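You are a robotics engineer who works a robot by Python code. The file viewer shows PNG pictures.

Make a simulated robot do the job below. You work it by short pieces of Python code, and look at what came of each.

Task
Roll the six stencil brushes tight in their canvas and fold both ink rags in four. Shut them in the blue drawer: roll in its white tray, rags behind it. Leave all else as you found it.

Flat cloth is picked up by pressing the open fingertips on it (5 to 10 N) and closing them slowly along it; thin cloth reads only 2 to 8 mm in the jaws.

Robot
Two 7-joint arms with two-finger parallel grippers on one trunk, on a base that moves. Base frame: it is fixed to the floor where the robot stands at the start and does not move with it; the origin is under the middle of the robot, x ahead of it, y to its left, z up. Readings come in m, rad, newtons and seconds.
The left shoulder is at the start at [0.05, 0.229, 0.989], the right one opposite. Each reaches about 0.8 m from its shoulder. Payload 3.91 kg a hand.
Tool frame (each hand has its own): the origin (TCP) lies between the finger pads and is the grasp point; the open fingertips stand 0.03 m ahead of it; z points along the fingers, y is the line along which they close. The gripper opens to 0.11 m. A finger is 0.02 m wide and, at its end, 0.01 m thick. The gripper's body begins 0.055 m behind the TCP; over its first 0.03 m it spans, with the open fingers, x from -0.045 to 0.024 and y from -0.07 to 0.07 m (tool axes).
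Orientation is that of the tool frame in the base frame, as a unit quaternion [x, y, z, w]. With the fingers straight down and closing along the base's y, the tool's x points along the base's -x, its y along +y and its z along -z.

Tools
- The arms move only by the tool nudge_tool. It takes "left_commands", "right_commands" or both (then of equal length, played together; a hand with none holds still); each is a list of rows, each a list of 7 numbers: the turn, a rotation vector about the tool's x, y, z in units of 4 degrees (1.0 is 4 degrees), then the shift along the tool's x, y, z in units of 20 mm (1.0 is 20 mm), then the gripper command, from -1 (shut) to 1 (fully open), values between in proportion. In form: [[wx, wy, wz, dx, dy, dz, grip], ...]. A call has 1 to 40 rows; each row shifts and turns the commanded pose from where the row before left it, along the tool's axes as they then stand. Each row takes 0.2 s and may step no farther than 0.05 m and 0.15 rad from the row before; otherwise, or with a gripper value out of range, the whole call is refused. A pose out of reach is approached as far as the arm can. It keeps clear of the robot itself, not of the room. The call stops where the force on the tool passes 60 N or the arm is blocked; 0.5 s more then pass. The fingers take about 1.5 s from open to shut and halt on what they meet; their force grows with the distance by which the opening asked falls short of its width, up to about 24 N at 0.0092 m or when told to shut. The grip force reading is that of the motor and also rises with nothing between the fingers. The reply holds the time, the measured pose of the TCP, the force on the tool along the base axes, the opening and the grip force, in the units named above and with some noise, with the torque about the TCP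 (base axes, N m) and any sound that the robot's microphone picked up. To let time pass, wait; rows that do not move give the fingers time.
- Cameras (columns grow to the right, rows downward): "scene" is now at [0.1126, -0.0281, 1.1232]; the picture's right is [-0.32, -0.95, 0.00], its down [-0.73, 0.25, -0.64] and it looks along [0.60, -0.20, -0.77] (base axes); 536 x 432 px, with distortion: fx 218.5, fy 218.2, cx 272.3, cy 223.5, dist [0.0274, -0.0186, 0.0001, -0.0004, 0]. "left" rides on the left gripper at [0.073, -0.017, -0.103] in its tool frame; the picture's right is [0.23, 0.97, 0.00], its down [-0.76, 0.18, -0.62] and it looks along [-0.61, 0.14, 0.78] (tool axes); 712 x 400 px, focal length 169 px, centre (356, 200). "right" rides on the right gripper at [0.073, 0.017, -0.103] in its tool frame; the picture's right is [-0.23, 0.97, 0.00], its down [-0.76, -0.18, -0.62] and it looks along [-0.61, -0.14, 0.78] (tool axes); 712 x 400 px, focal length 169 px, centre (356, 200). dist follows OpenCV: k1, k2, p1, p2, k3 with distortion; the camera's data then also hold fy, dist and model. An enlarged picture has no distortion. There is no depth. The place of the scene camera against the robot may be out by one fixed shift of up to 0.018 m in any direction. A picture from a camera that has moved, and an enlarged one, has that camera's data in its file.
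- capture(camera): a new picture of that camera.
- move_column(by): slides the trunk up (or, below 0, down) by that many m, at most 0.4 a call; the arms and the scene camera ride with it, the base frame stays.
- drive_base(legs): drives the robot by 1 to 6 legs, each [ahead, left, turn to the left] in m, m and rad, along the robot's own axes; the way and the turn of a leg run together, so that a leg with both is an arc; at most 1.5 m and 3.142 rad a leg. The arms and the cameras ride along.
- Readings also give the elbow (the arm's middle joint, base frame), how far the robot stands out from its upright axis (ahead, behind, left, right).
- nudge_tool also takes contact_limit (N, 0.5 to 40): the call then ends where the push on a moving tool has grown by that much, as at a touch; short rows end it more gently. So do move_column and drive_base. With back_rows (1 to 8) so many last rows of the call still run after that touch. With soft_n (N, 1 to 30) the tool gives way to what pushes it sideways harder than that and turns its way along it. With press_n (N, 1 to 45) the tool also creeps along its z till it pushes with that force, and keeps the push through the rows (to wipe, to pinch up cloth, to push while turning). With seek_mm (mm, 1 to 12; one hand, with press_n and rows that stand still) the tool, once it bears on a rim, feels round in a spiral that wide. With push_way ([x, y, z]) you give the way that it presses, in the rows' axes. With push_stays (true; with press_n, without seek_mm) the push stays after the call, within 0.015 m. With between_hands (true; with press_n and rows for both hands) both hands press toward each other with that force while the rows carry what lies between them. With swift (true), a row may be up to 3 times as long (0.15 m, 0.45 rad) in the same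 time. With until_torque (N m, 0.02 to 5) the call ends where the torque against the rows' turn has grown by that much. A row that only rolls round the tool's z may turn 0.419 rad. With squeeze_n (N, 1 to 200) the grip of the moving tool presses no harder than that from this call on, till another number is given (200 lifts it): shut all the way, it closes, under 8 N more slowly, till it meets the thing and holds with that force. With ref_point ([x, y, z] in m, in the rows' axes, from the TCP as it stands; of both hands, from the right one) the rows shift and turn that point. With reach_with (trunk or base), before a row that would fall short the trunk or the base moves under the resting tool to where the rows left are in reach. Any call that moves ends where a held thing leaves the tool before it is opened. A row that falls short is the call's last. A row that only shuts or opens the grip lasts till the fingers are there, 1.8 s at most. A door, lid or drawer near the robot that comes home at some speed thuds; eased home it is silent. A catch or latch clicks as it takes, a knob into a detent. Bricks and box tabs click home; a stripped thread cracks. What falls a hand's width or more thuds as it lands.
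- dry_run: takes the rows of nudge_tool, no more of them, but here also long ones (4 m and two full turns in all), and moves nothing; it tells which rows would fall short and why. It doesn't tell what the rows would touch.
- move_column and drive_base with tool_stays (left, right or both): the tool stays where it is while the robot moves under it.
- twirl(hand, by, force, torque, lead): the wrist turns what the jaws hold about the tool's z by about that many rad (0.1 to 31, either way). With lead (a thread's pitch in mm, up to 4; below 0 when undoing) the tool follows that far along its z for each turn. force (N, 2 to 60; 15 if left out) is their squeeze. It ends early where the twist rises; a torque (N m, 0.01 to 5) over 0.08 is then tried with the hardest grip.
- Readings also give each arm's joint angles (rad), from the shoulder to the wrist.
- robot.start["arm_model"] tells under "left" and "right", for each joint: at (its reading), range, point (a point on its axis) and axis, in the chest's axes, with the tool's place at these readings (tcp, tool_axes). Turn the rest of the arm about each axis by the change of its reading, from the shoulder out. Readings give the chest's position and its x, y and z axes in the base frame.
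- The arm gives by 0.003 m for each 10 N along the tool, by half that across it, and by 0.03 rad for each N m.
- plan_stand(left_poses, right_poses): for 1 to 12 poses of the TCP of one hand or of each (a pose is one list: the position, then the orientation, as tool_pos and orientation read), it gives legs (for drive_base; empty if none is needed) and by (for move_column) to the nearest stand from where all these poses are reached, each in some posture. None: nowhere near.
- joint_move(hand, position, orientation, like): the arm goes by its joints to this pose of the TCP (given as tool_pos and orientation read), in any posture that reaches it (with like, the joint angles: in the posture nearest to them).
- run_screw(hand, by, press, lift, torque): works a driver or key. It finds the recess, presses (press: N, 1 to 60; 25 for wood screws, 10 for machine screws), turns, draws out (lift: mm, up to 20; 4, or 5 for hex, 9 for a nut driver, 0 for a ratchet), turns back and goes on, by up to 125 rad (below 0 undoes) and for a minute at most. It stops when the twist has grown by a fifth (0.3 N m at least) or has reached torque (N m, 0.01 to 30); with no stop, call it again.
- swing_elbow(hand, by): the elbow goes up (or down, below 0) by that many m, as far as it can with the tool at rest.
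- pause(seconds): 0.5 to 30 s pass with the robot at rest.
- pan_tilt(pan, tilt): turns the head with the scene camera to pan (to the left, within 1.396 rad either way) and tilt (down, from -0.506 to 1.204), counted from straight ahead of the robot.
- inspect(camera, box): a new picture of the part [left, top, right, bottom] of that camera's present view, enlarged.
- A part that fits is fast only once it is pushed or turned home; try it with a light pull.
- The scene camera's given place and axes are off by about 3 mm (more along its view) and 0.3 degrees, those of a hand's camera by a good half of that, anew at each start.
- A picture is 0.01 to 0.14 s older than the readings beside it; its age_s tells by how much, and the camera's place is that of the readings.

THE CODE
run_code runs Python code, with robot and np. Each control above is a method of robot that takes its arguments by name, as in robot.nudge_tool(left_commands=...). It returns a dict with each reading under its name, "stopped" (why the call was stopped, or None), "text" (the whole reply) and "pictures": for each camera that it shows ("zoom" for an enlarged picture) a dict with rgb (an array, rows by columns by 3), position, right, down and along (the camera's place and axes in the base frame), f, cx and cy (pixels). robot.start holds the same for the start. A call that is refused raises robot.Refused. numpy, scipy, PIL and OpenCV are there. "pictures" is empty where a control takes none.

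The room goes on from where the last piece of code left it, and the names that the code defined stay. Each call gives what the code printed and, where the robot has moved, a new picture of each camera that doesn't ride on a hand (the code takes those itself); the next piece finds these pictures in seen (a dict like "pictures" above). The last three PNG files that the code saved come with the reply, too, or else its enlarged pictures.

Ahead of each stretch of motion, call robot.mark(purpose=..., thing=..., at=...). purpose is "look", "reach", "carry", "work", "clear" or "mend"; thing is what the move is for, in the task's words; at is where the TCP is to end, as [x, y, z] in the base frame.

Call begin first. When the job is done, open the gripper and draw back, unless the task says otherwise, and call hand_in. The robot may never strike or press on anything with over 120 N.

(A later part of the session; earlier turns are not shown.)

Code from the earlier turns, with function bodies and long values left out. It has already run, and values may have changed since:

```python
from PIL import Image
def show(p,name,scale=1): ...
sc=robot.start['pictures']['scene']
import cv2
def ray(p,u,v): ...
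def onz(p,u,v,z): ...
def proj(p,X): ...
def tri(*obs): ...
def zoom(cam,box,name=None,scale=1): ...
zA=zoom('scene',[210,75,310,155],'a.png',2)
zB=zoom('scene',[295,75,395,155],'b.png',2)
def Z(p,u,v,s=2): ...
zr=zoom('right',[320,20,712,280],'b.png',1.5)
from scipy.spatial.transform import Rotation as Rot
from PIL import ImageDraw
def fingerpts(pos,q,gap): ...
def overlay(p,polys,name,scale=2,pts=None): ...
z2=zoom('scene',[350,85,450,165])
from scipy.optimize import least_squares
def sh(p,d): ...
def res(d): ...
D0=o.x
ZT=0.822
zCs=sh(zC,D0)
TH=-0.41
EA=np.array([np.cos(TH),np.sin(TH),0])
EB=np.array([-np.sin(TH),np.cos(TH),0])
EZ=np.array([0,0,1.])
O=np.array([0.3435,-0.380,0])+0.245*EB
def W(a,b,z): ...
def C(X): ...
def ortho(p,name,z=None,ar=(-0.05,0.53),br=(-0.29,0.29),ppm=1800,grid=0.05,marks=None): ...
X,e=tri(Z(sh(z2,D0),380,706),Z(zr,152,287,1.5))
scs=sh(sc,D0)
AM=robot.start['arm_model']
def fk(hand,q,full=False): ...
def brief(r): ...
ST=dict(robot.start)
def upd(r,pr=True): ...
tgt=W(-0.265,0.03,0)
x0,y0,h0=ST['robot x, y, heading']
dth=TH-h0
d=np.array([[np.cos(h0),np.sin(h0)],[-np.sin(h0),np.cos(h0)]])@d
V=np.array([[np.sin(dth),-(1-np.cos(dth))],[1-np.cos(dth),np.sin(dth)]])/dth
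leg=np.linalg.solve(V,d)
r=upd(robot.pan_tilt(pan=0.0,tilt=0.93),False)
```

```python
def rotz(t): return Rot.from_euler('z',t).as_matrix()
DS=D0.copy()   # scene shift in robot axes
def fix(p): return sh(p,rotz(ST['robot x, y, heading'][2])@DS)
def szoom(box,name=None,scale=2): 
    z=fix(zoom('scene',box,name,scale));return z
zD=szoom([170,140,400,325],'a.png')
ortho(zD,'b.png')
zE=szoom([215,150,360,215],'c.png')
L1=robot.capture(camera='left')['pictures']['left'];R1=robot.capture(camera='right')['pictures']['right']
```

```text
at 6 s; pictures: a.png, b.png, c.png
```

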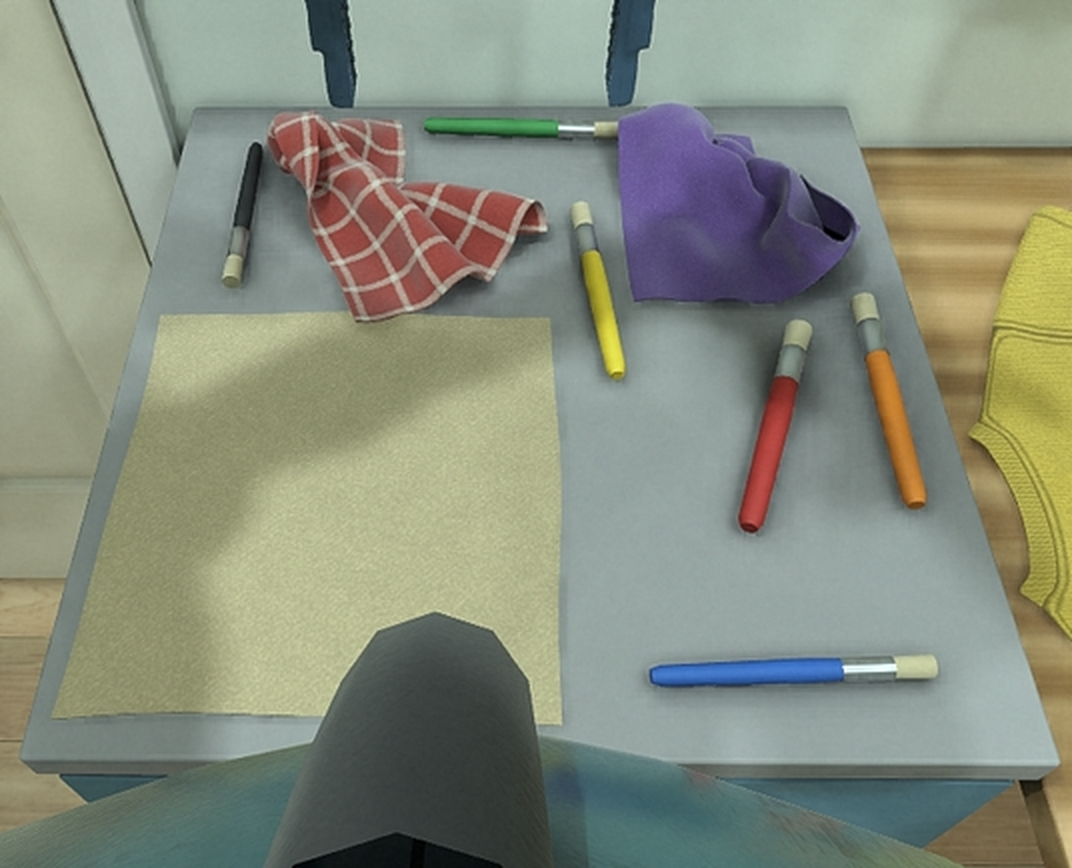

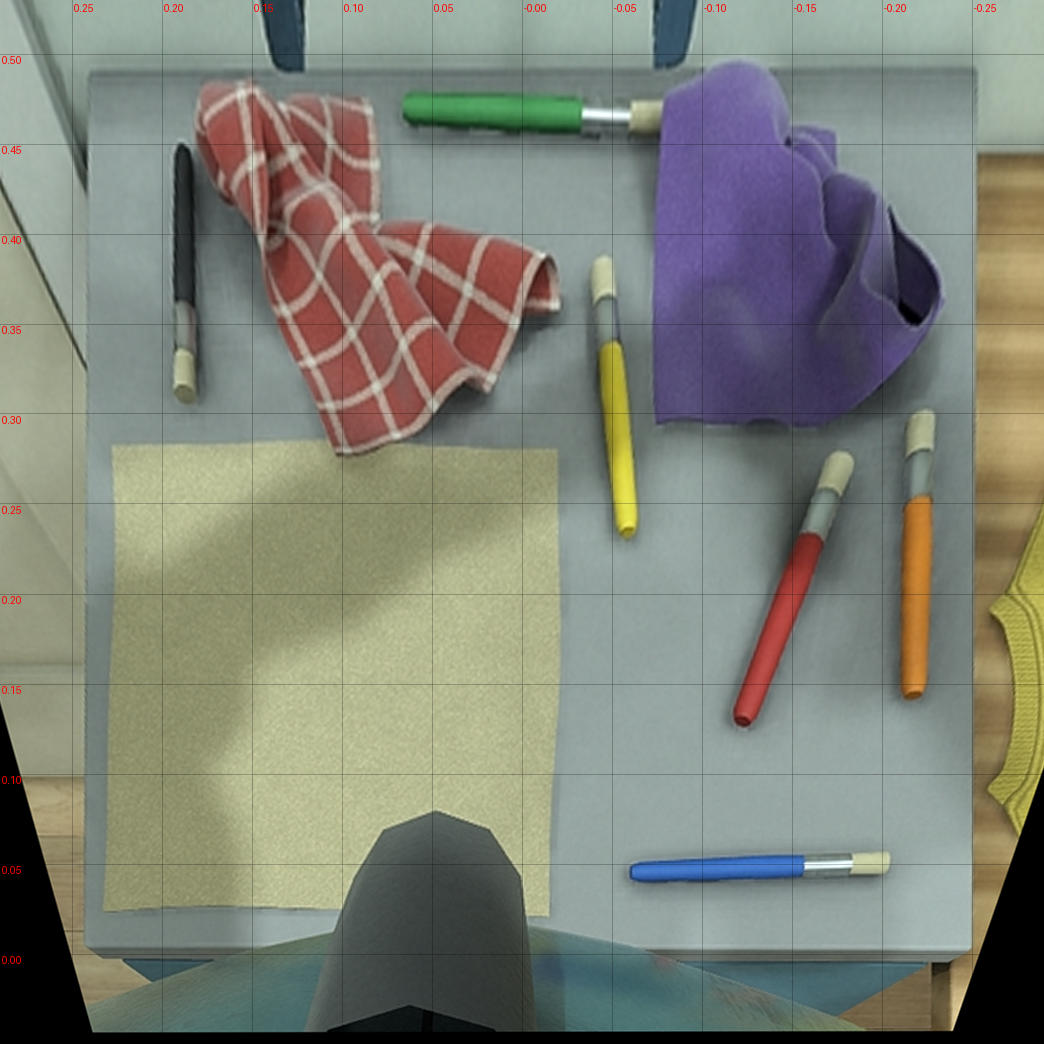

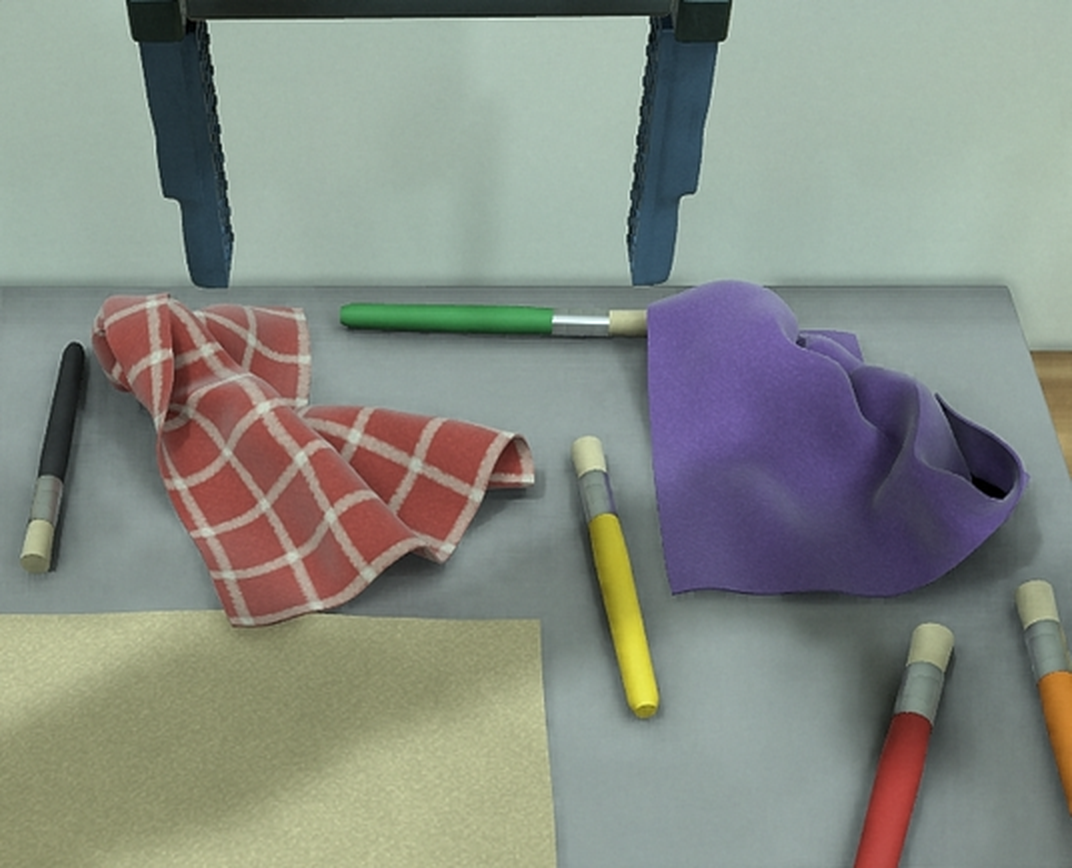

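```python
show(L1,'a.png',1.5);show(R1,'b.png',1.5)
zF=szoom([218,155,293,215],'c.png')
```

```text
at 6 s; pictures: a.png, b.png, c.png
```

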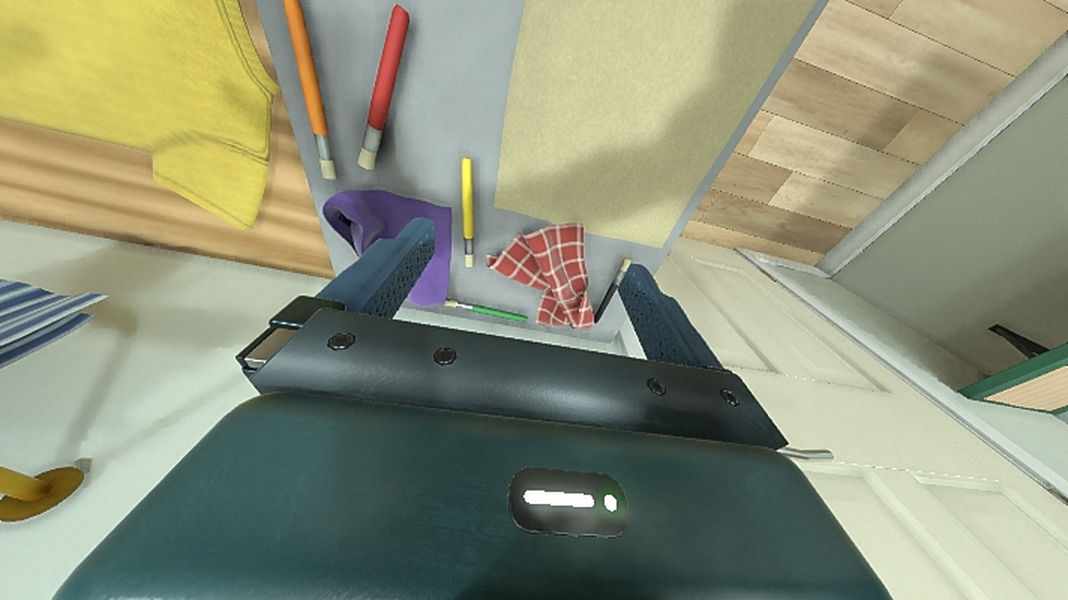

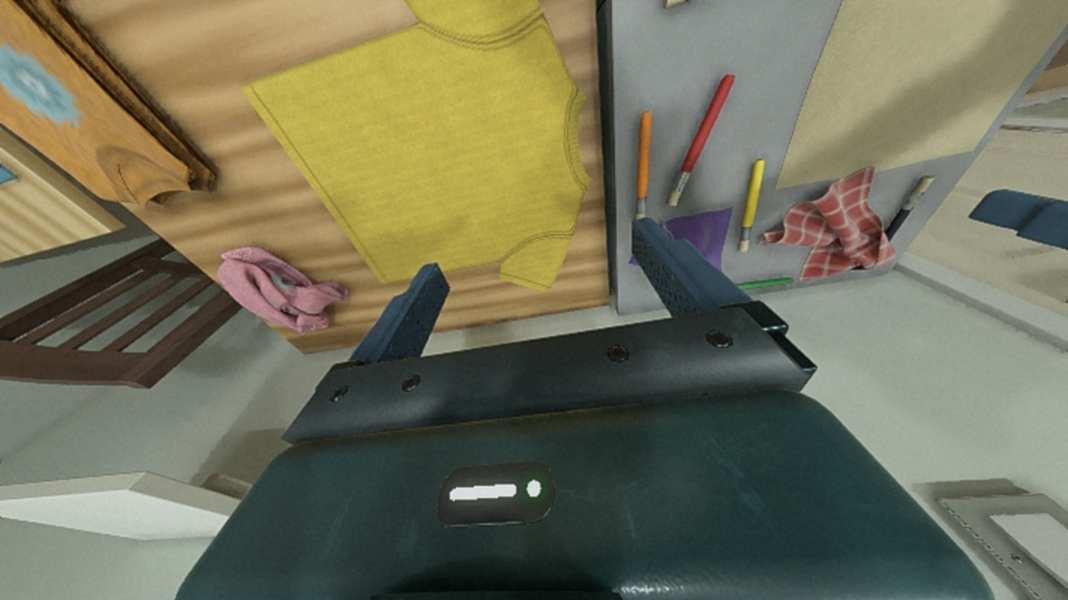

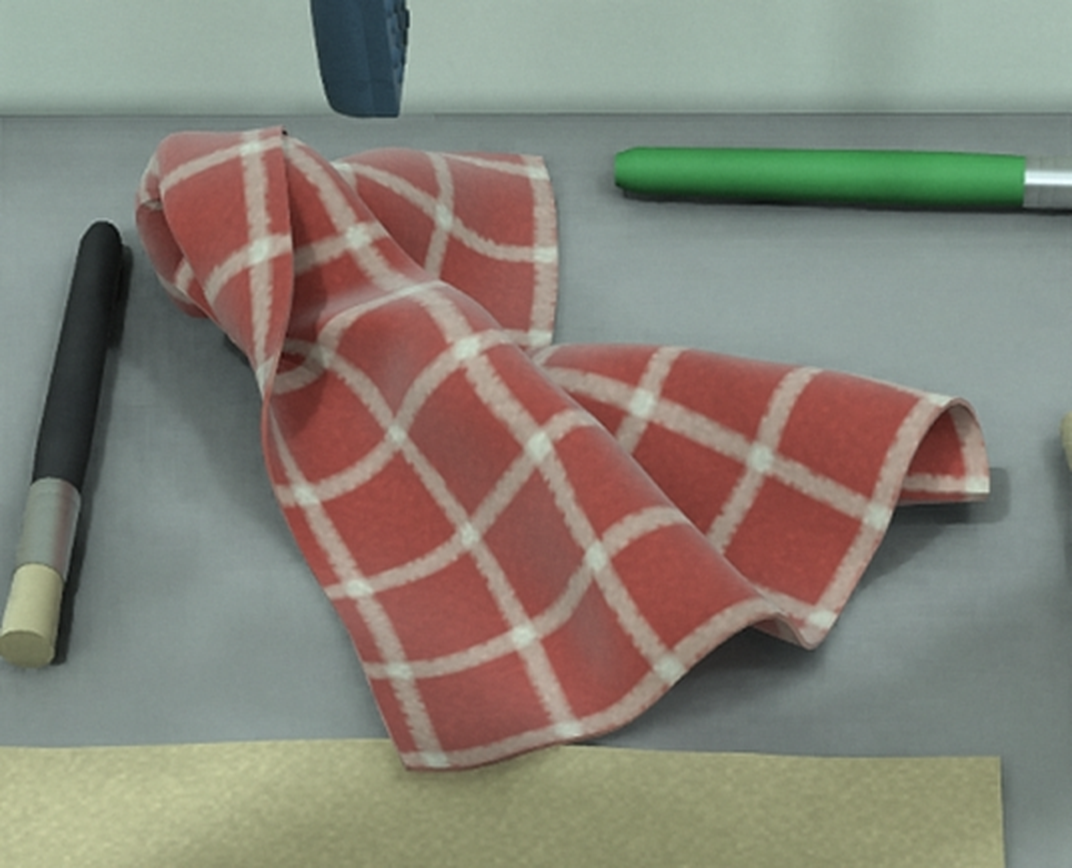

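```python
BR={}
for n,(t,h) in dict(black=((256,146),(231,281)),green=((425,125),(620,130)),yellow=((617,373),(580,205)),red=((750,524),(799,324)),orange=((916,501),(862,296)),blue=((650,676),(937,666))).items():
    T=C(onz(*Z(zD,*t),ZT+.007));H=C(onz(*Z(zD,*h),ZT+.007));BR[n]=(T,H)
    print(n,T,H,'mid',(T+H)/2,'len %.3f head %.1f'%(np.linalg.norm(H-T),np.degrees(np.arctan2(*(H-T)[1::-1]))))
print('green stereo',C(tri(Z(zF,616,170),Z(zA if 0 else sh(zA,D0),621,206))[0]), C(tri(Z(zF,616,170),Z(L1,528,319,1.5))[0]))
for n,a,b in [('canvasFR',(551,319),(873,507))]:
    print(n,C(tri(Z(zD,*a),Z(sh(zA,D0),*b))[0]),C(tri(Z(zD,*a),Z(L1,495,207,1.5))[0]),C(tri(Z(zD,*a),Z(R1,777,189,1.5))[0]))
print('purple top corner',C(tri(Z(zE,647,305),Z(sh(zB,D0),162,168))[0]),'red top',C(tri(Z(zF,283,128),Z(sh(zA,D0),361,94))[0]))
RC=np.stack([EA,EB,EZ],1)
def ori(psi,la=0,lb=0):
    """tool x heading psi (deg, cabinet axes); back of hand leans by la toward +a, lb toward +b"""
    p=np.radians(psi);x=np.array([np.cos(p),np.sin(p),0]);z=np.array([0,0,-1.]);R=np.stack([x,np.cross(z,x),z],1)
    return RC@Rot.from_rotvec(np.radians([-lb,la,0])).as_matrix()@R
def ori2(psi,la=0,lb=0):
    """first lean sideways by lb, then pitch about b by la"""
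    return RC@Rot.from_euler('y',la,degrees=True).as_matrix()@RC.T@ori(psi,0,lb)
def chest(): return np.array(ST['chest position']),np.array(ST['chest axes']).T
def ik(hand,pos,R,q0=None,dz=0):
    cp,cR=chest();cp=cp+[0,0,dz]
    p=cR.T@(pos-cp);Rr=cR.T@R
    q0=np.array(ST[hand+'_joint angles'] if q0 is None else q0);lo,hi=np.array(AM[hand]['range']).T
    def f(q):
        t,Rt=fk(hand,q);return np.r_[(t-p)*10,Rot.from_matrix(Rt@Rr.T).as_rotvec(),0.002*(q-q0)]
    o=least_squares(f,np.clip(q0,lo+.03,hi-.03),bounds=(lo+.02,hi-.02))
    return o.x,np.linalg.norm(o.fun[:3])/10,np.linalg.norm(o.fun[3:6])
def tip(a,b,z,R): return W(a,b,z)-0.03*R[:,2]
for h in('left','right'):
    _,_,P,_=fk(h,AM[h]['at'],True);print(np.linalg.norm(P[3]-P[1]),np.linalg.norm(P[5]-P[3]), np.linalg.norm(fk(h,[1.5,0,0,0.035,0,0,0],True)[2][5]-P[1]))
```

```text
black [0.4373 0.1861 0.829 ] [0.3052 0.1849 0.829 ] mid [0.3713 0.1855 0.829 ] len 0.132 head -179.5
green [0.461  0.0651 0.829 ] [ 0.4555 -0.0777  0.829 ] mid [ 0.4583 -0.0063  0.829 ] len 0.143 head -92.2
yellow [ 0.2307 -0.0575  0.829 ] [ 0.3763 -0.0438  0.829 ] mid [ 0.3035 -0.0507  0.829 ] len 0.146 head 5.4
red [ 0.1276 -0.1211  0.829 ] [ 0.2695 -0.1739  0.829 ] mid [ 0.1986 -0.1475  0.829 ] len 0.151 head -20.4
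orange [ 0.1422 -0.2143  0.829 ] [ 0.2929 -0.2183  0.829 ] mid [ 0.2175 -0.2163  0.829 ] len 0.151 head -1.5
blue [ 0.0427 -0.0587  0.829 ] [ 0.048  -0.2008  0.829 ] mid [ 0.0454 -0.1297  0.829 ] len 0.142 head -87.8
green stereo [0.4641 0.0671 0.8256] [0.4622 0.0662 0.8279]
canvasFR [ 0.2793 -0.0187  0.8216] [ 0.2772 -0.0195  0.8245] [ 0.2739 -0.0191  0.8305]
purple top corner [ 0.4454 -0.072   0.8466] red top [0.4265 0.1394 0.8672]
0.3106041371263429 0.30062158937774247 0.6105165654164324
0.31062369516828553 0.3006429610019167 0.6105598852366424
at 6 s; pictures: none, as the robot has not moved
```

```python
from scipy.spatial.transform import Slerp
from scipy.ndimage import uniform_filter1d
GAP={'left':0.11,'right':0.11}
def cur(h): return np.array(ST[h+'_tool_pos']),Rot.from_quat(ST[h+'_orientation']).as_matrix()
def g2c(g): return float(np.clip(g/0.055-1,-1,1))
def ang(A,B): return np.linalg.norm(Rot.from_matrix(A.T@B).as_rotvec())
def paths(wps,v=0.035,w=0.125,sm=1.6,start=None):
    """wps: {hand:[(pos,R,gap[,rows])...]} with the same count per hand -> synchronous sampled poses"""
    P={}
    for h,l in wps.items():
        p,R=cur(h) if not(start and h in start) else start[h]
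        L=[(p,R,GAP[h],None)]
        for x in l:
            x=list(x)+[None]*(4-len(x))
            L.append((L[-1][0] if x[0] is None else np.array(x[0],float),L[-1][1] if x[1] is None else x[1],L[-1][2] if x[2] is None else x[2],x[3]))
        P[h]=L
    n=len(next(iter(P.values())));T=[0]
    for i in range(1,n):
        T.append(T[-1]+max(max(np.linalg.norm(L[i][0]-L[i-1][0])/v,ang(L[i][1],L[i-1][1])/w,L[i][3] or 0,0.05) for L in P.values()))
    T=np.array(T);N=int(np.ceil(T[-1]+sm-1e-6));K=20;T=T*(N-sm)/T[-1]
    t=np.clip(np.arange(-2*K*3,(N+6)*K+1)/K-sm/2,0,T[-1]);idx=6*K+K*np.arange(0,N+1);out={}
    for h,L in P.items():
        pos=np.stack([np.interp(t,T,[x[0][k] for x in L]) for k in range(3)],1)
        q=Slerp(T,Rot.from_matrix([x[1] for x in L]))(t).as_quat()
        for i in range(1,len(q)):
            if q[i]@q[i-1]<0:q[i]*=-1
        g=np.interp(t,T,[x[2] for x in L])
        if sm>0:
            k=int(sm*K)|1;pos=uniform_filter1d(pos,k,axis=0,mode='nearest');q=uniform_filter1d(q,k,axis=0,mode='nearest')
        out[h]=[(pos[i],Rot.from_quat(q[i]).as_matrix(),g[i]) for i in idx]
    return out
def torows(S):
    rows=[]
    for (p0,R0_,_),(p1,R1_,g) in zip(S[:-1],S[1:]):
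        rows.append([float(x) for x in np.r_[np.degrees(Rot.from_matrix(R0_.T@R1_).as_rotvec())/4,R0_.T@(p1-p0)/0.02]]+[g2c(g)])
    return rows
def mkrows(L=None,R=None,sync=False,**kw):
    w={h:x for h,x in(('left',L),('right',R)) if x}
    S=paths(w,**kw) if sync else {h:paths({h:x},**kw)[h] for h,x in w.items()}
    n=max(len(s) for s in S.values())
    for h in S: S[h]=S[h]+[S[h][-1]]*(n-len(S[h]))
    return {h+'_commands':torows(s) for h,s in S.items()},S
def dry(L=None,R=None,sync=False,**kw):
    rows,S=mkrows(L,R,sync,**kw);print('rows',len(next(iter(rows.values()))))
    r=robot.dry_run(**rows);print(r['text'])
def go(L=None,R=None,sync=False,v=0.035,w=0.125,sm=1.6,start=None,pr=True,**kw):
    rows,S=mkrows(L,R,sync,v=v,w=w,sm=sm,start=start)
    n=len(next(iter(rows.values())))
    for i in range(0,n,40):
        r=robot.nudge_tool(**{k:x[i:i+40] for k,x in rows.items()},**kw);upd(r,False)
        if r['stopped']: break
    for h,s in S.items():
        GAP[h]=s[-1][2]
    if pr:
        print('rows',n,'t=%.1f'%r['time_s'],'stop',r['stopped'])
        for h,s in S.items():
            p,Rm=cur(h)
            print(' ',h[0],'tip',C(p+0.03*Rm[:,2]),'err',np.round((RC.T@(p-s[-1][0]))*1000,1),'%.1fdeg'%np.degrees(ang(Rm,s[-1][1])),'F',np.round(RC.T@np.array(ST[h+'_wrist_force']),1),'gap %.4f gf %.1f'%(ST[h+'_finger_gap'],ST[h+'_gripper_force']),'q',np.round(ST[h+'_joint angles'],2))
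        ex=[l for l in r['text'].split('\n') if not any(l.startswith(k) for k in('time_s','left_','right_','trunk travel','robot x','stands out','chest ','head pan'))]
        if ex: print('  ',ex)
    return r
def mark(p,t,at): robot.mark(purpose=p,thing=t,at=[float(x) for x in at])
def cap(h,name=None,scale=1.5):
    p=robot.capture(camera=h)['pictures'][h]
    if name: show(p,name,scale)
    return p
Rb=ori(92.2);Rk=ori(180.5,-15)
wR=[(tip(0.0454,-0.127,0.90,Rb),Rb,0.045),(tip(0.0454,-0.127,0.842,Rb),Rb,0.04)]
wL=[(tip(0.34,0.1855,0.93,Rk),Rk,0.04),(tip(0.365,0.1855,0.845,Rk),Rk,0.034)]
dry(wL,wR)
print(ik('left',wL[-1][0],Rk),ik('right',wR[-1][0],Rb))
```

```text
rows 16
every row is in reach
(array([ 1.3002,  0.3935, -1.5144,  1.078 , -1.9466,  1.2126, -2.3966]), np.float64(1.4047445789809983e-07), np.float64(2.539070913434153e-06)) (array([ 1.337 ,  0.8344, -1.8032,  2.2575, -1.9566,  1.3656, -0.1246]), np.float64(5.101751542640624e-07), np.float64(1.6519934163478298e-05))
at 6 s; pictures: scene
```

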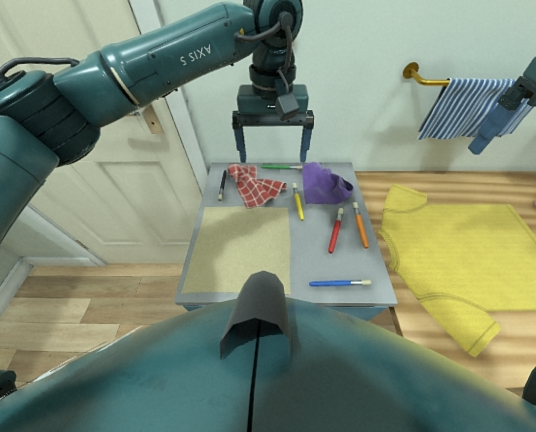

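```python
mark('reach','blue and black stencil brushes',wR[-1][0])
go(wL,wR)
pr=cap('right');pl=cap('left')
def linepts(n): T,H=BR[n];return np.array([W(*T),W(*H)])
overlay(pr,[linepts('blue')],'a.png',2);overlay(pl,[linepts('black')],'b.png',2)
```

```text
rows 16 t=9.9 stop None
  l tip [0.3648 0.1858 0.8455] err [-0.2  0.3  0.5] 0.1deg F [ 0.4  0.1 -0.1] gap 0.0344 gf 0.0 q [ 1.29  0.39 -1.49  1.08 -1.96  1.23 -2.4 ]
  r tip [ 0.0455 -0.1272  0.8414] err [ 0.2 -0.2 -0.6] 0.4deg F [-0.1 -0.1 -0.1] gap 0.0403 gf 0.1 q [ 1.61  0.75 -2.11  2.26 -1.88  1.17 -0.06]
   ["left joints allow a turn about the tool's z of: [0.524, -5.76]", "right joints allow a turn about the tool's z of: [3.142, -2.967]"]
at 10 s; pictures: scene, a.png, b.png
```

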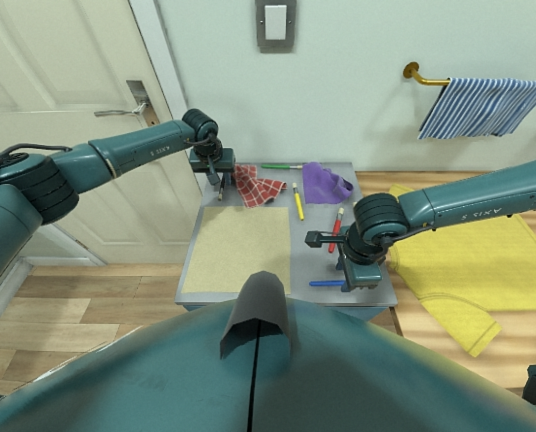

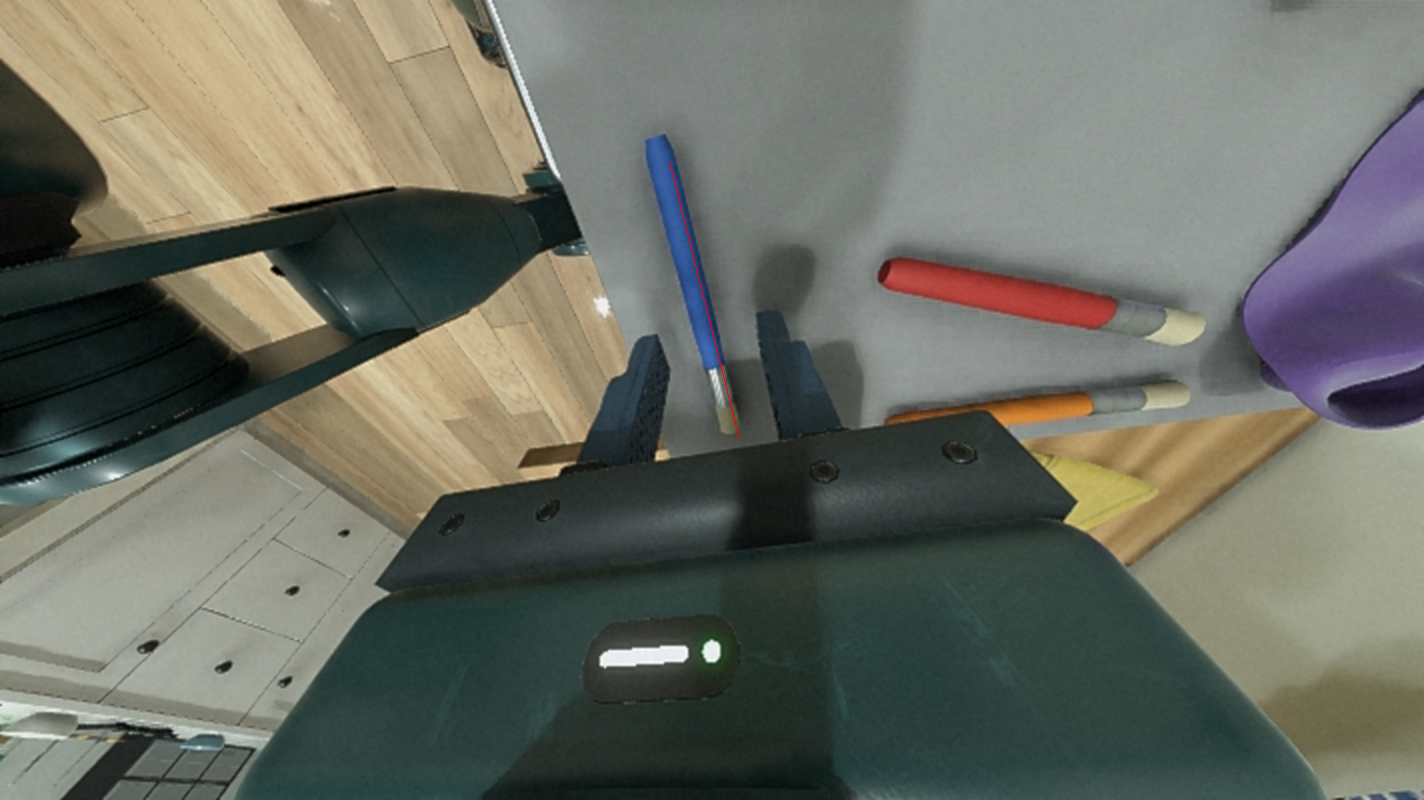

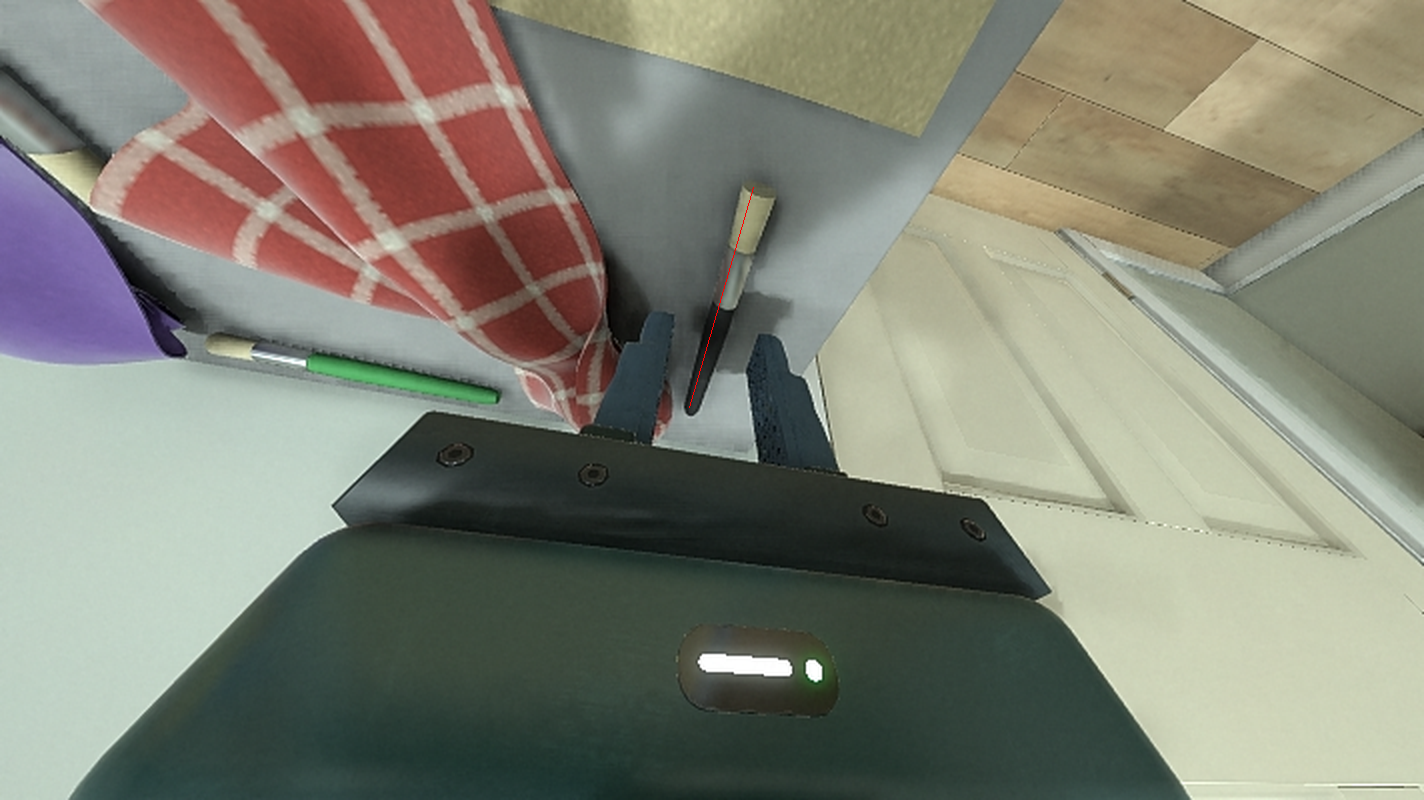

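```python
print(C(onz(*Z(pr,657,137),ZT+.007)),C(onz(*Z(pr,727,432),ZT+.007)))
print(C(onz(*Z(pl,760,195),ZT+.006)),C(onz(*Z(pl,692,412),ZT+.006)))
print('canvas FL',C(onz(*Z(pl,920,136),ZT+.001)), 'green',C(onz(*Z(pl,500,397),ZT+.007)),C(onz(*Z(pl,207,343),ZT+.007)))
print('red',C(onz(*Z(pr,884,274),ZT+.007)),C(onz(*Z(pr,1200,328),ZT+.007)))
mark('reach','blue stencil brush',tip(0.043,-0.123,0.822,Rb))
go(R=[(tip(0.0425,-0.123,0.828,Rb),Rb,0.036),(tip(0.0425,-0.123,0.812,Rb),Rb,0.036,8)],v=0.005,sm=0,contact_limit=2.5)
mark('reach','black stencil brush',tip(0.368,0.187,0.824,Rk))
go(L=[(tip(0.368,0.187,0.831,Rk),Rk,0.032),(tip(0.368,0.187,0.815,Rk),Rk,0.032,8)],v=0.005,sm=0,contact_limit=2.5)
```

```text
[ 0.0402 -0.0514  0.829 ] [ 0.0415 -0.1929  0.829 ]
[0.3071 0.1878 0.828 ] [0.4431 0.1888 0.828 ]
canvas FL [0.2807 0.2306 0.823 ] green [0.4645 0.0645 0.829 ] [ 0.4616 -0.0946  0.829 ]
red [ 0.1217 -0.1133  0.829 ] [ 0.2702 -0.1665  0.829 ]
rows 11 t=12.3 stop stopped in row 10 (right hand): the force on the tool changed by as much as was asked; the commanded pose now lies on the row's line, as far along as the tool got
  r tip [ 0.0429 -0.1229  0.8195] err [0.2 0.2 7.5] 0.5deg F [ 0.3 -0.3  0.5] gap 0.0374 gf 0.1 q [ 1.56  0.72 -2.14  2.23 -1.96  1.13 -0.  ]
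   ["right joints allow a turn about the tool's z of: [3.142, -3.142]", "stopped in row 10 (right hand): the force on the tool changed by as much as was asked; the commanded pose now lies on the row's line, as far along as the tool got"]
rows 11 t=14.5 stop stopped in row 8 (left hand): the force on the tool changed by as much as was asked; the commanded pose now lies on the row's line, as far along as the tool got
  l tip [0.3677 0.1871 0.8247] err [-0.2  0.1  9.7] 0.2deg F [-0.2 -0.1  0.3] gap 0.0315 gf 0.7 q [ 1.26  0.37 -1.5   1.02 -1.97  1.18 -2.43]
   ["left joints allow a turn about the tool's z of: [0.524, -5.76]", "stopped in row 8 (left hand): the force on the tool changed by as much as was asked; the commanded pose now lies on the row's line, as far along as the tool got"]
at 15 s; pictures: scene
```

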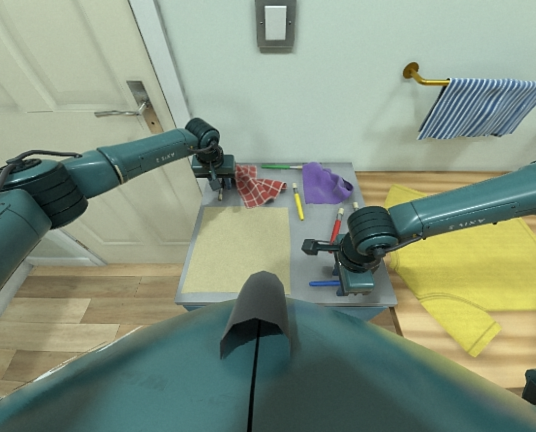

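```python
ZR=0.8195;ZL=0.822
go(L=[(tip(0.368,0.187,0.8262,Rk),Rk,0.02,1),(None,None,0.0,3)],R=[(tip(0.0425,-0.123,ZR+.0015,Rb),Rb,0.02,1),(None,None,0.0,3)],sync=True,sm=0)
R90=ori(90)
mark('carry','blue stencil brush',tip(0.184,0.113,ZR+.004,R90))
Rk2=ori(215,-12,8)
go(L=[(tip(0.365,0.19,0.885,Rk),Rk,0),(tip(0.33,0.29,0.93,Rk2),Rk2,0)],
   R=[(tip(0.05,-0.11,0.87,Rb),Rb,0),(tip(0.18,0.10,0.87,R90),R90,0),(tip(0.184,0.113,0.832,R90),R90,0)])
go(R=[(tip(0.184,0.113,0.818,R90),R90,0,7)],sm=0,contact_limit=2)
pr=cap('right','a.png');szoom([170,140,400,325],'b.png')
```

```text
rows 4 t=15.9 stop None
  l tip [0.3679 0.1869 0.8256] err [-0.   0.1 -0.6] 0.5deg F [-0.   0.1 -0.2] gap 0.0109 gf 24.0 q [ 1.26  0.37 -1.5   1.02 -1.96  1.18 -2.44]
  r tip [ 0.0425 -0.1228  0.8213] err [0.1 0.2 0.3] 0.3deg F [-0.1 -0.1 -0.1] gap 0.0109 gf 24.2 q [ 1.57  0.72 -2.14  2.22 -1.94  1.13 -0.02]
   ["left joints allow a turn about the tool's z of: [0.524, -5.76]", "right joints allow a turn about the tool's z of: [3.142, -3.142]"]
rows 12 t=18.7 stop None
  l tip [0.3297 0.2892 0.9308] err [-0.4 -0.9  0.7] 0.4deg F [ 0.  -0.1 -0.5] gap 0.0109 gf 24.4 q [ 1.34  0.76 -1.31  1.34 -1.75  1.37 -1.98]
  r tip [0.1841 0.1127 0.8327] err [-0.2 -0.3  0.7] 0.6deg F [-0.1 -0.1 -0.2] gap 0.0109 gf 24.3 q [ 1.48 -0.08 -1.88  1.23 -1.57  1.25 -0.26]
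   ["left joints allow a turn about the tool's z of: [1.047, -5.061]", "right joints allow a turn about the tool's z of: [3.142, -2.618]"]
rows 7 t=20.8 stop stopped in row 7 (right hand): the force on the tool changed by as much as was asked; the commanded pose now lies on the row's line, as far along as the tool got
  r tip [0.1836 0.1128 0.821 ] err [-0.3 -0.1  3. ] 0.4deg F [-0.3 -0.1  0.5] gap 0.0109 gf 23.8 q [ 1.45 -0.08 -1.89  1.2  -1.57  1.24 -0.26]
   ["right joints allow a turn about the tool's z of: [3.142, -2.618]", "stopped in row 7 (right hand): the force on the tool changed by as much as was asked; the commanded pose now lies on the row's line, as far along as the tool got"]
at 21 s; pictures: scene, a.png, b.png
```

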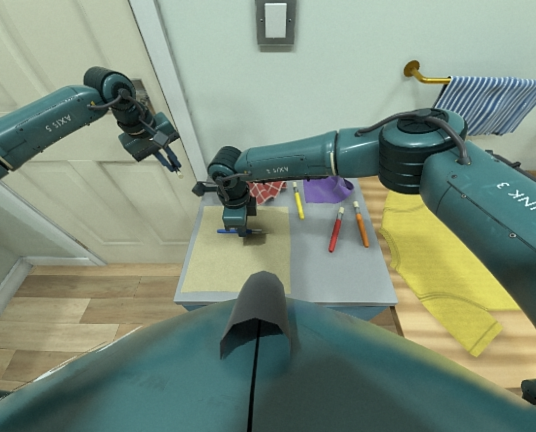

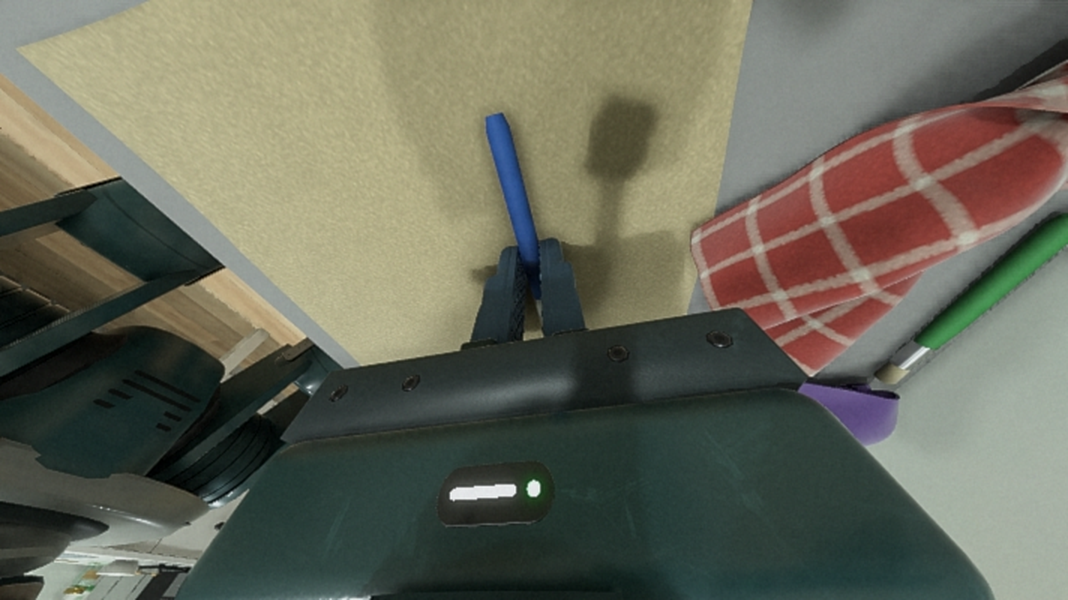

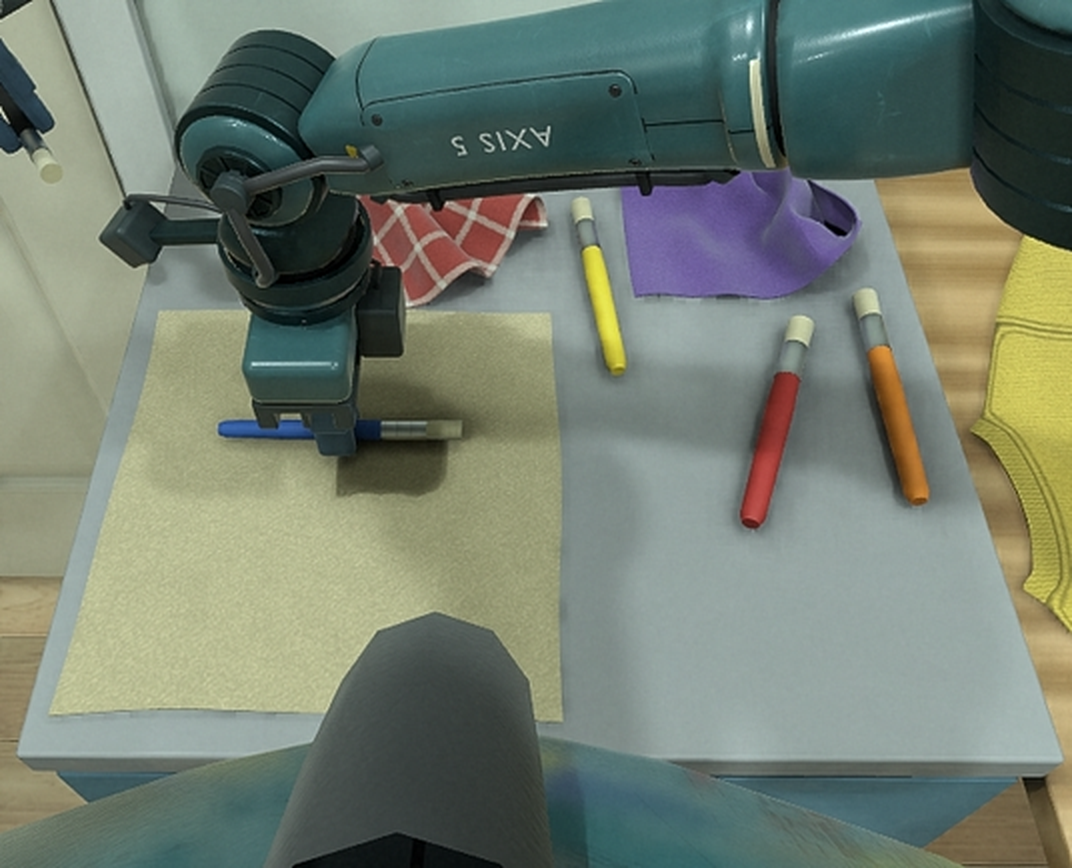

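```python
zz=szoom([170,140,400,325]);print('blue',C(onz(*Z(zz,219,429),ZT+.007)),C(onz(*Z(zz,462,429),ZT+.007)),'canvas',C(onz(*Z(zz,158,311),ZT)),C(onz(*Z(zz,551,314),ZT)))
print('hand view: canvas NL',C(onz(*Z(pr,17,48,1.5),ZR+.002)),'far edge',C(onz(*Z(pr,752,0,1.5),ZR+.002)),C(onz(*Z(pr,688,312,1.5),ZR+.002)),'tail',C(onz(*Z(pr,495,115,1.5),ZR+.008)))
mark('clear','blue stencil brush',tip(0.184,0.113,0.86,R90))
go(R=[(tip(0.184,0.113,0.8218,R90),R90,0.018,1),(None,None,0.018,1)],sm=0,pr=False)
Rr=ori(159.6)
mark('reach','red stencil brush',tip(0.196,-0.142,0.84,Rr))
go(R=[(tip(0.184,0.11,0.865,R90),R90,0.02),(tip(0.196,-0.135,0.875,Rr),Rr,0.036),(tip(0.196,-0.142,0.84,Rr),Rr,0.036)])
pr=cap('right');overlay(pr,[linepts('red'),linepts('orange')],'a.png',2);zz=szoom([170,140,400,325],'b.png')
```

```text
blue [0.1866 0.1739 0.829 ] [0.1869 0.035  0.829 ] canvas [0.2821 0.2284 0.822 ] [ 0.28  -0.02   0.822]
hand view: canvas NL [0.0161 0.2457 0.8215] far edge [0.2799 0.1941 0.8215] [0.2775 0.0479 0.8215] tail [0.1842 0.1845 0.8275]
rows 14 t=24.9 stop None
  r tip [ 0.1946 -0.1424  0.8414] err [-1.3 -0.4  1.4] 0.3deg F [-0.2 -0.2  0. ] gap 0.0361 gf 0.1 q [ 1.56  0.65 -1.96  1.7  -1.63  1.18 -1.72]
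   ["right joints allow a turn about the tool's z of: [4.712, -1.222]"]
at 25 s; pictures: scene, a.png, b.png
```

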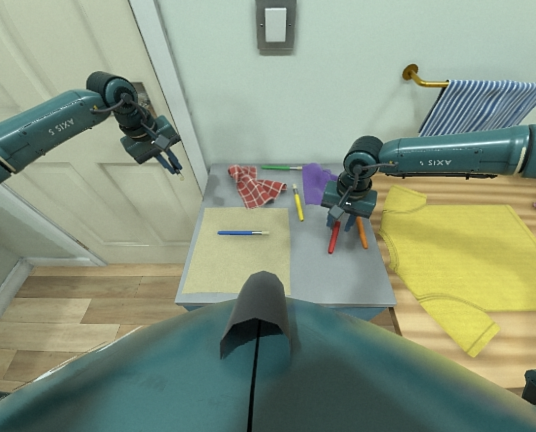

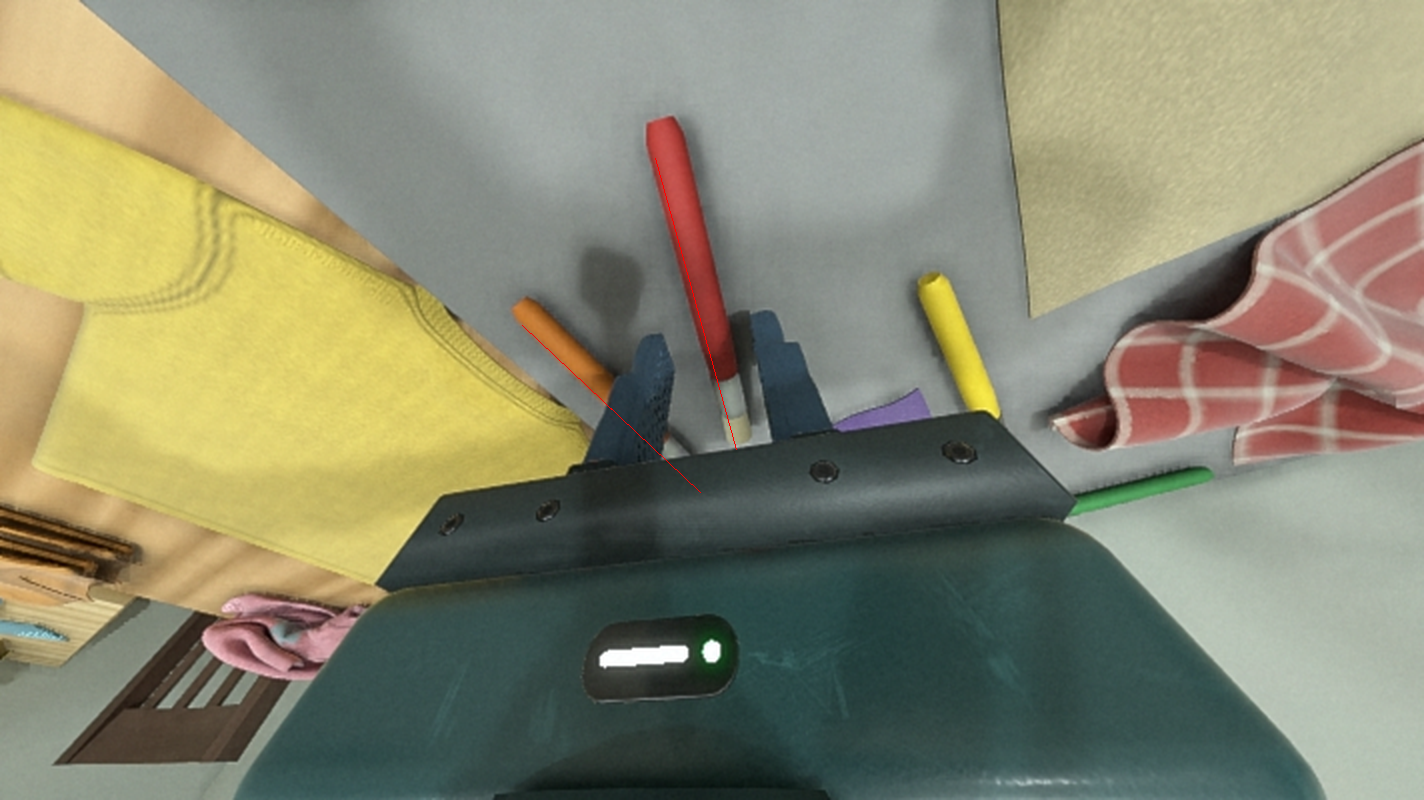

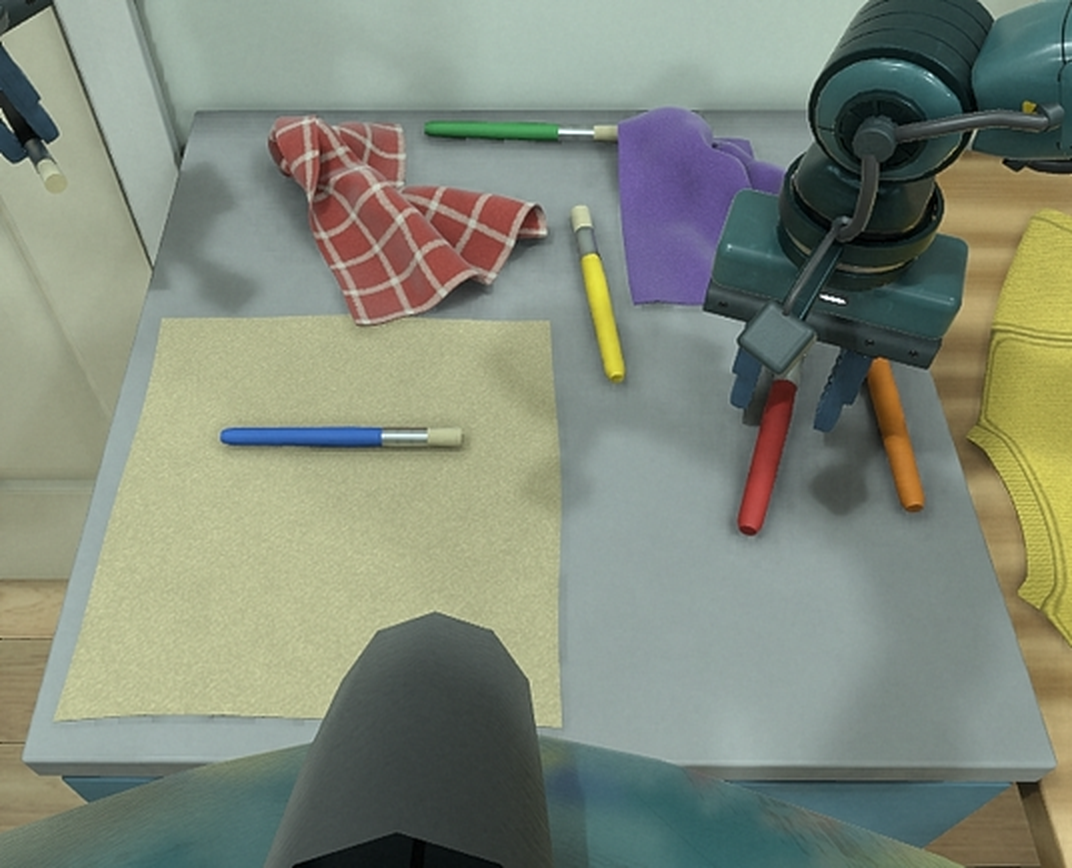

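```python
def rgrip(a,b,R,z=None):
    z=ZR+.002 if z is None else z
    go(R=[(tip(a,b,z,R),R,0.032,2),(None,None,0.0,3)],sm=0)
rgrip(0.196,-0.1402,Rr)
mark('carry','red stencil brush',tip(0.1565,0.114,ZR+.003,R90))
go(R=[(tip(0.19,-0.13,0.865,Rr),Rr,0),(tip(0.1565,0.10,0.865,R90),R90,0),(tip(0.1565,0.114,0.836,R90),R90,0),(tip(0.1565,0.114,0.8222,R90),R90,0,2)])
w_=ST['right_finger_gap']
mark('clear','red stencil brush',tip(0.1565,0.113,0.86,R90))
go(R=[(None,None,w_+0.005,1),(None,None,w_+0.005,1)],sm=0,pr=False)
Ro=ori(178.5)
mark('reach','orange stencil brush',tip(0.215,-0.21,0.84,Ro))
go(R=[(tip(0.1565,0.112,0.865,R90),R90,w_+0.005),(tip(0.213,-0.20,0.875,Ro),Ro,0.036),(tip(0.215,-0.21,0.84,Ro),Ro,0.036)])
pr=cap('right');overlay(pr,[linepts('orange')],'a.png',2);zz=szoom([170,140,400,325],'b.png')
```

```text
rows 5 t=26.9 stop None
  r tip [ 0.1961 -0.1403  0.822 ] err [-0.   0.   0.5] 0.3deg F [-0.2 -0.1  0. ] gap 0.0149 gf 24.0 q [ 1.52  0.63 -1.97  1.67 -1.67  1.14 -1.71]
   ["right joints allow a turn about the tool's z of: [4.712, -1.222]"]
rows 16 t=30.4 stop None
  r tip [0.1561 0.1144 0.8226] err [-0.4  0.3  0.4] 0.2deg F [-0.6  0.2  1.4] gap 0.0149 gf 23.6 q [ 1.43 -0.06 -1.88  1.31 -1.63  1.24 -0.17]
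   ["right joints allow a turn about the tool's z of: [3.142, -2.793]"]
rows 17 t=35.1 stop None
  r tip [ 0.2153 -0.2102  0.8424] err [ 0.2 -0.1  2.4] 0.2deg F [-0.1 -0.   0.1] gap 0.0359 gf 0.1 q [ 1.55  0.78 -1.95  1.63 -1.62  1.18 -2.26]
   ["right joints allow a turn about the tool's z of: [5.236, -0.698]"]
at 35 s; pictures: scene, a.png, b.png
```

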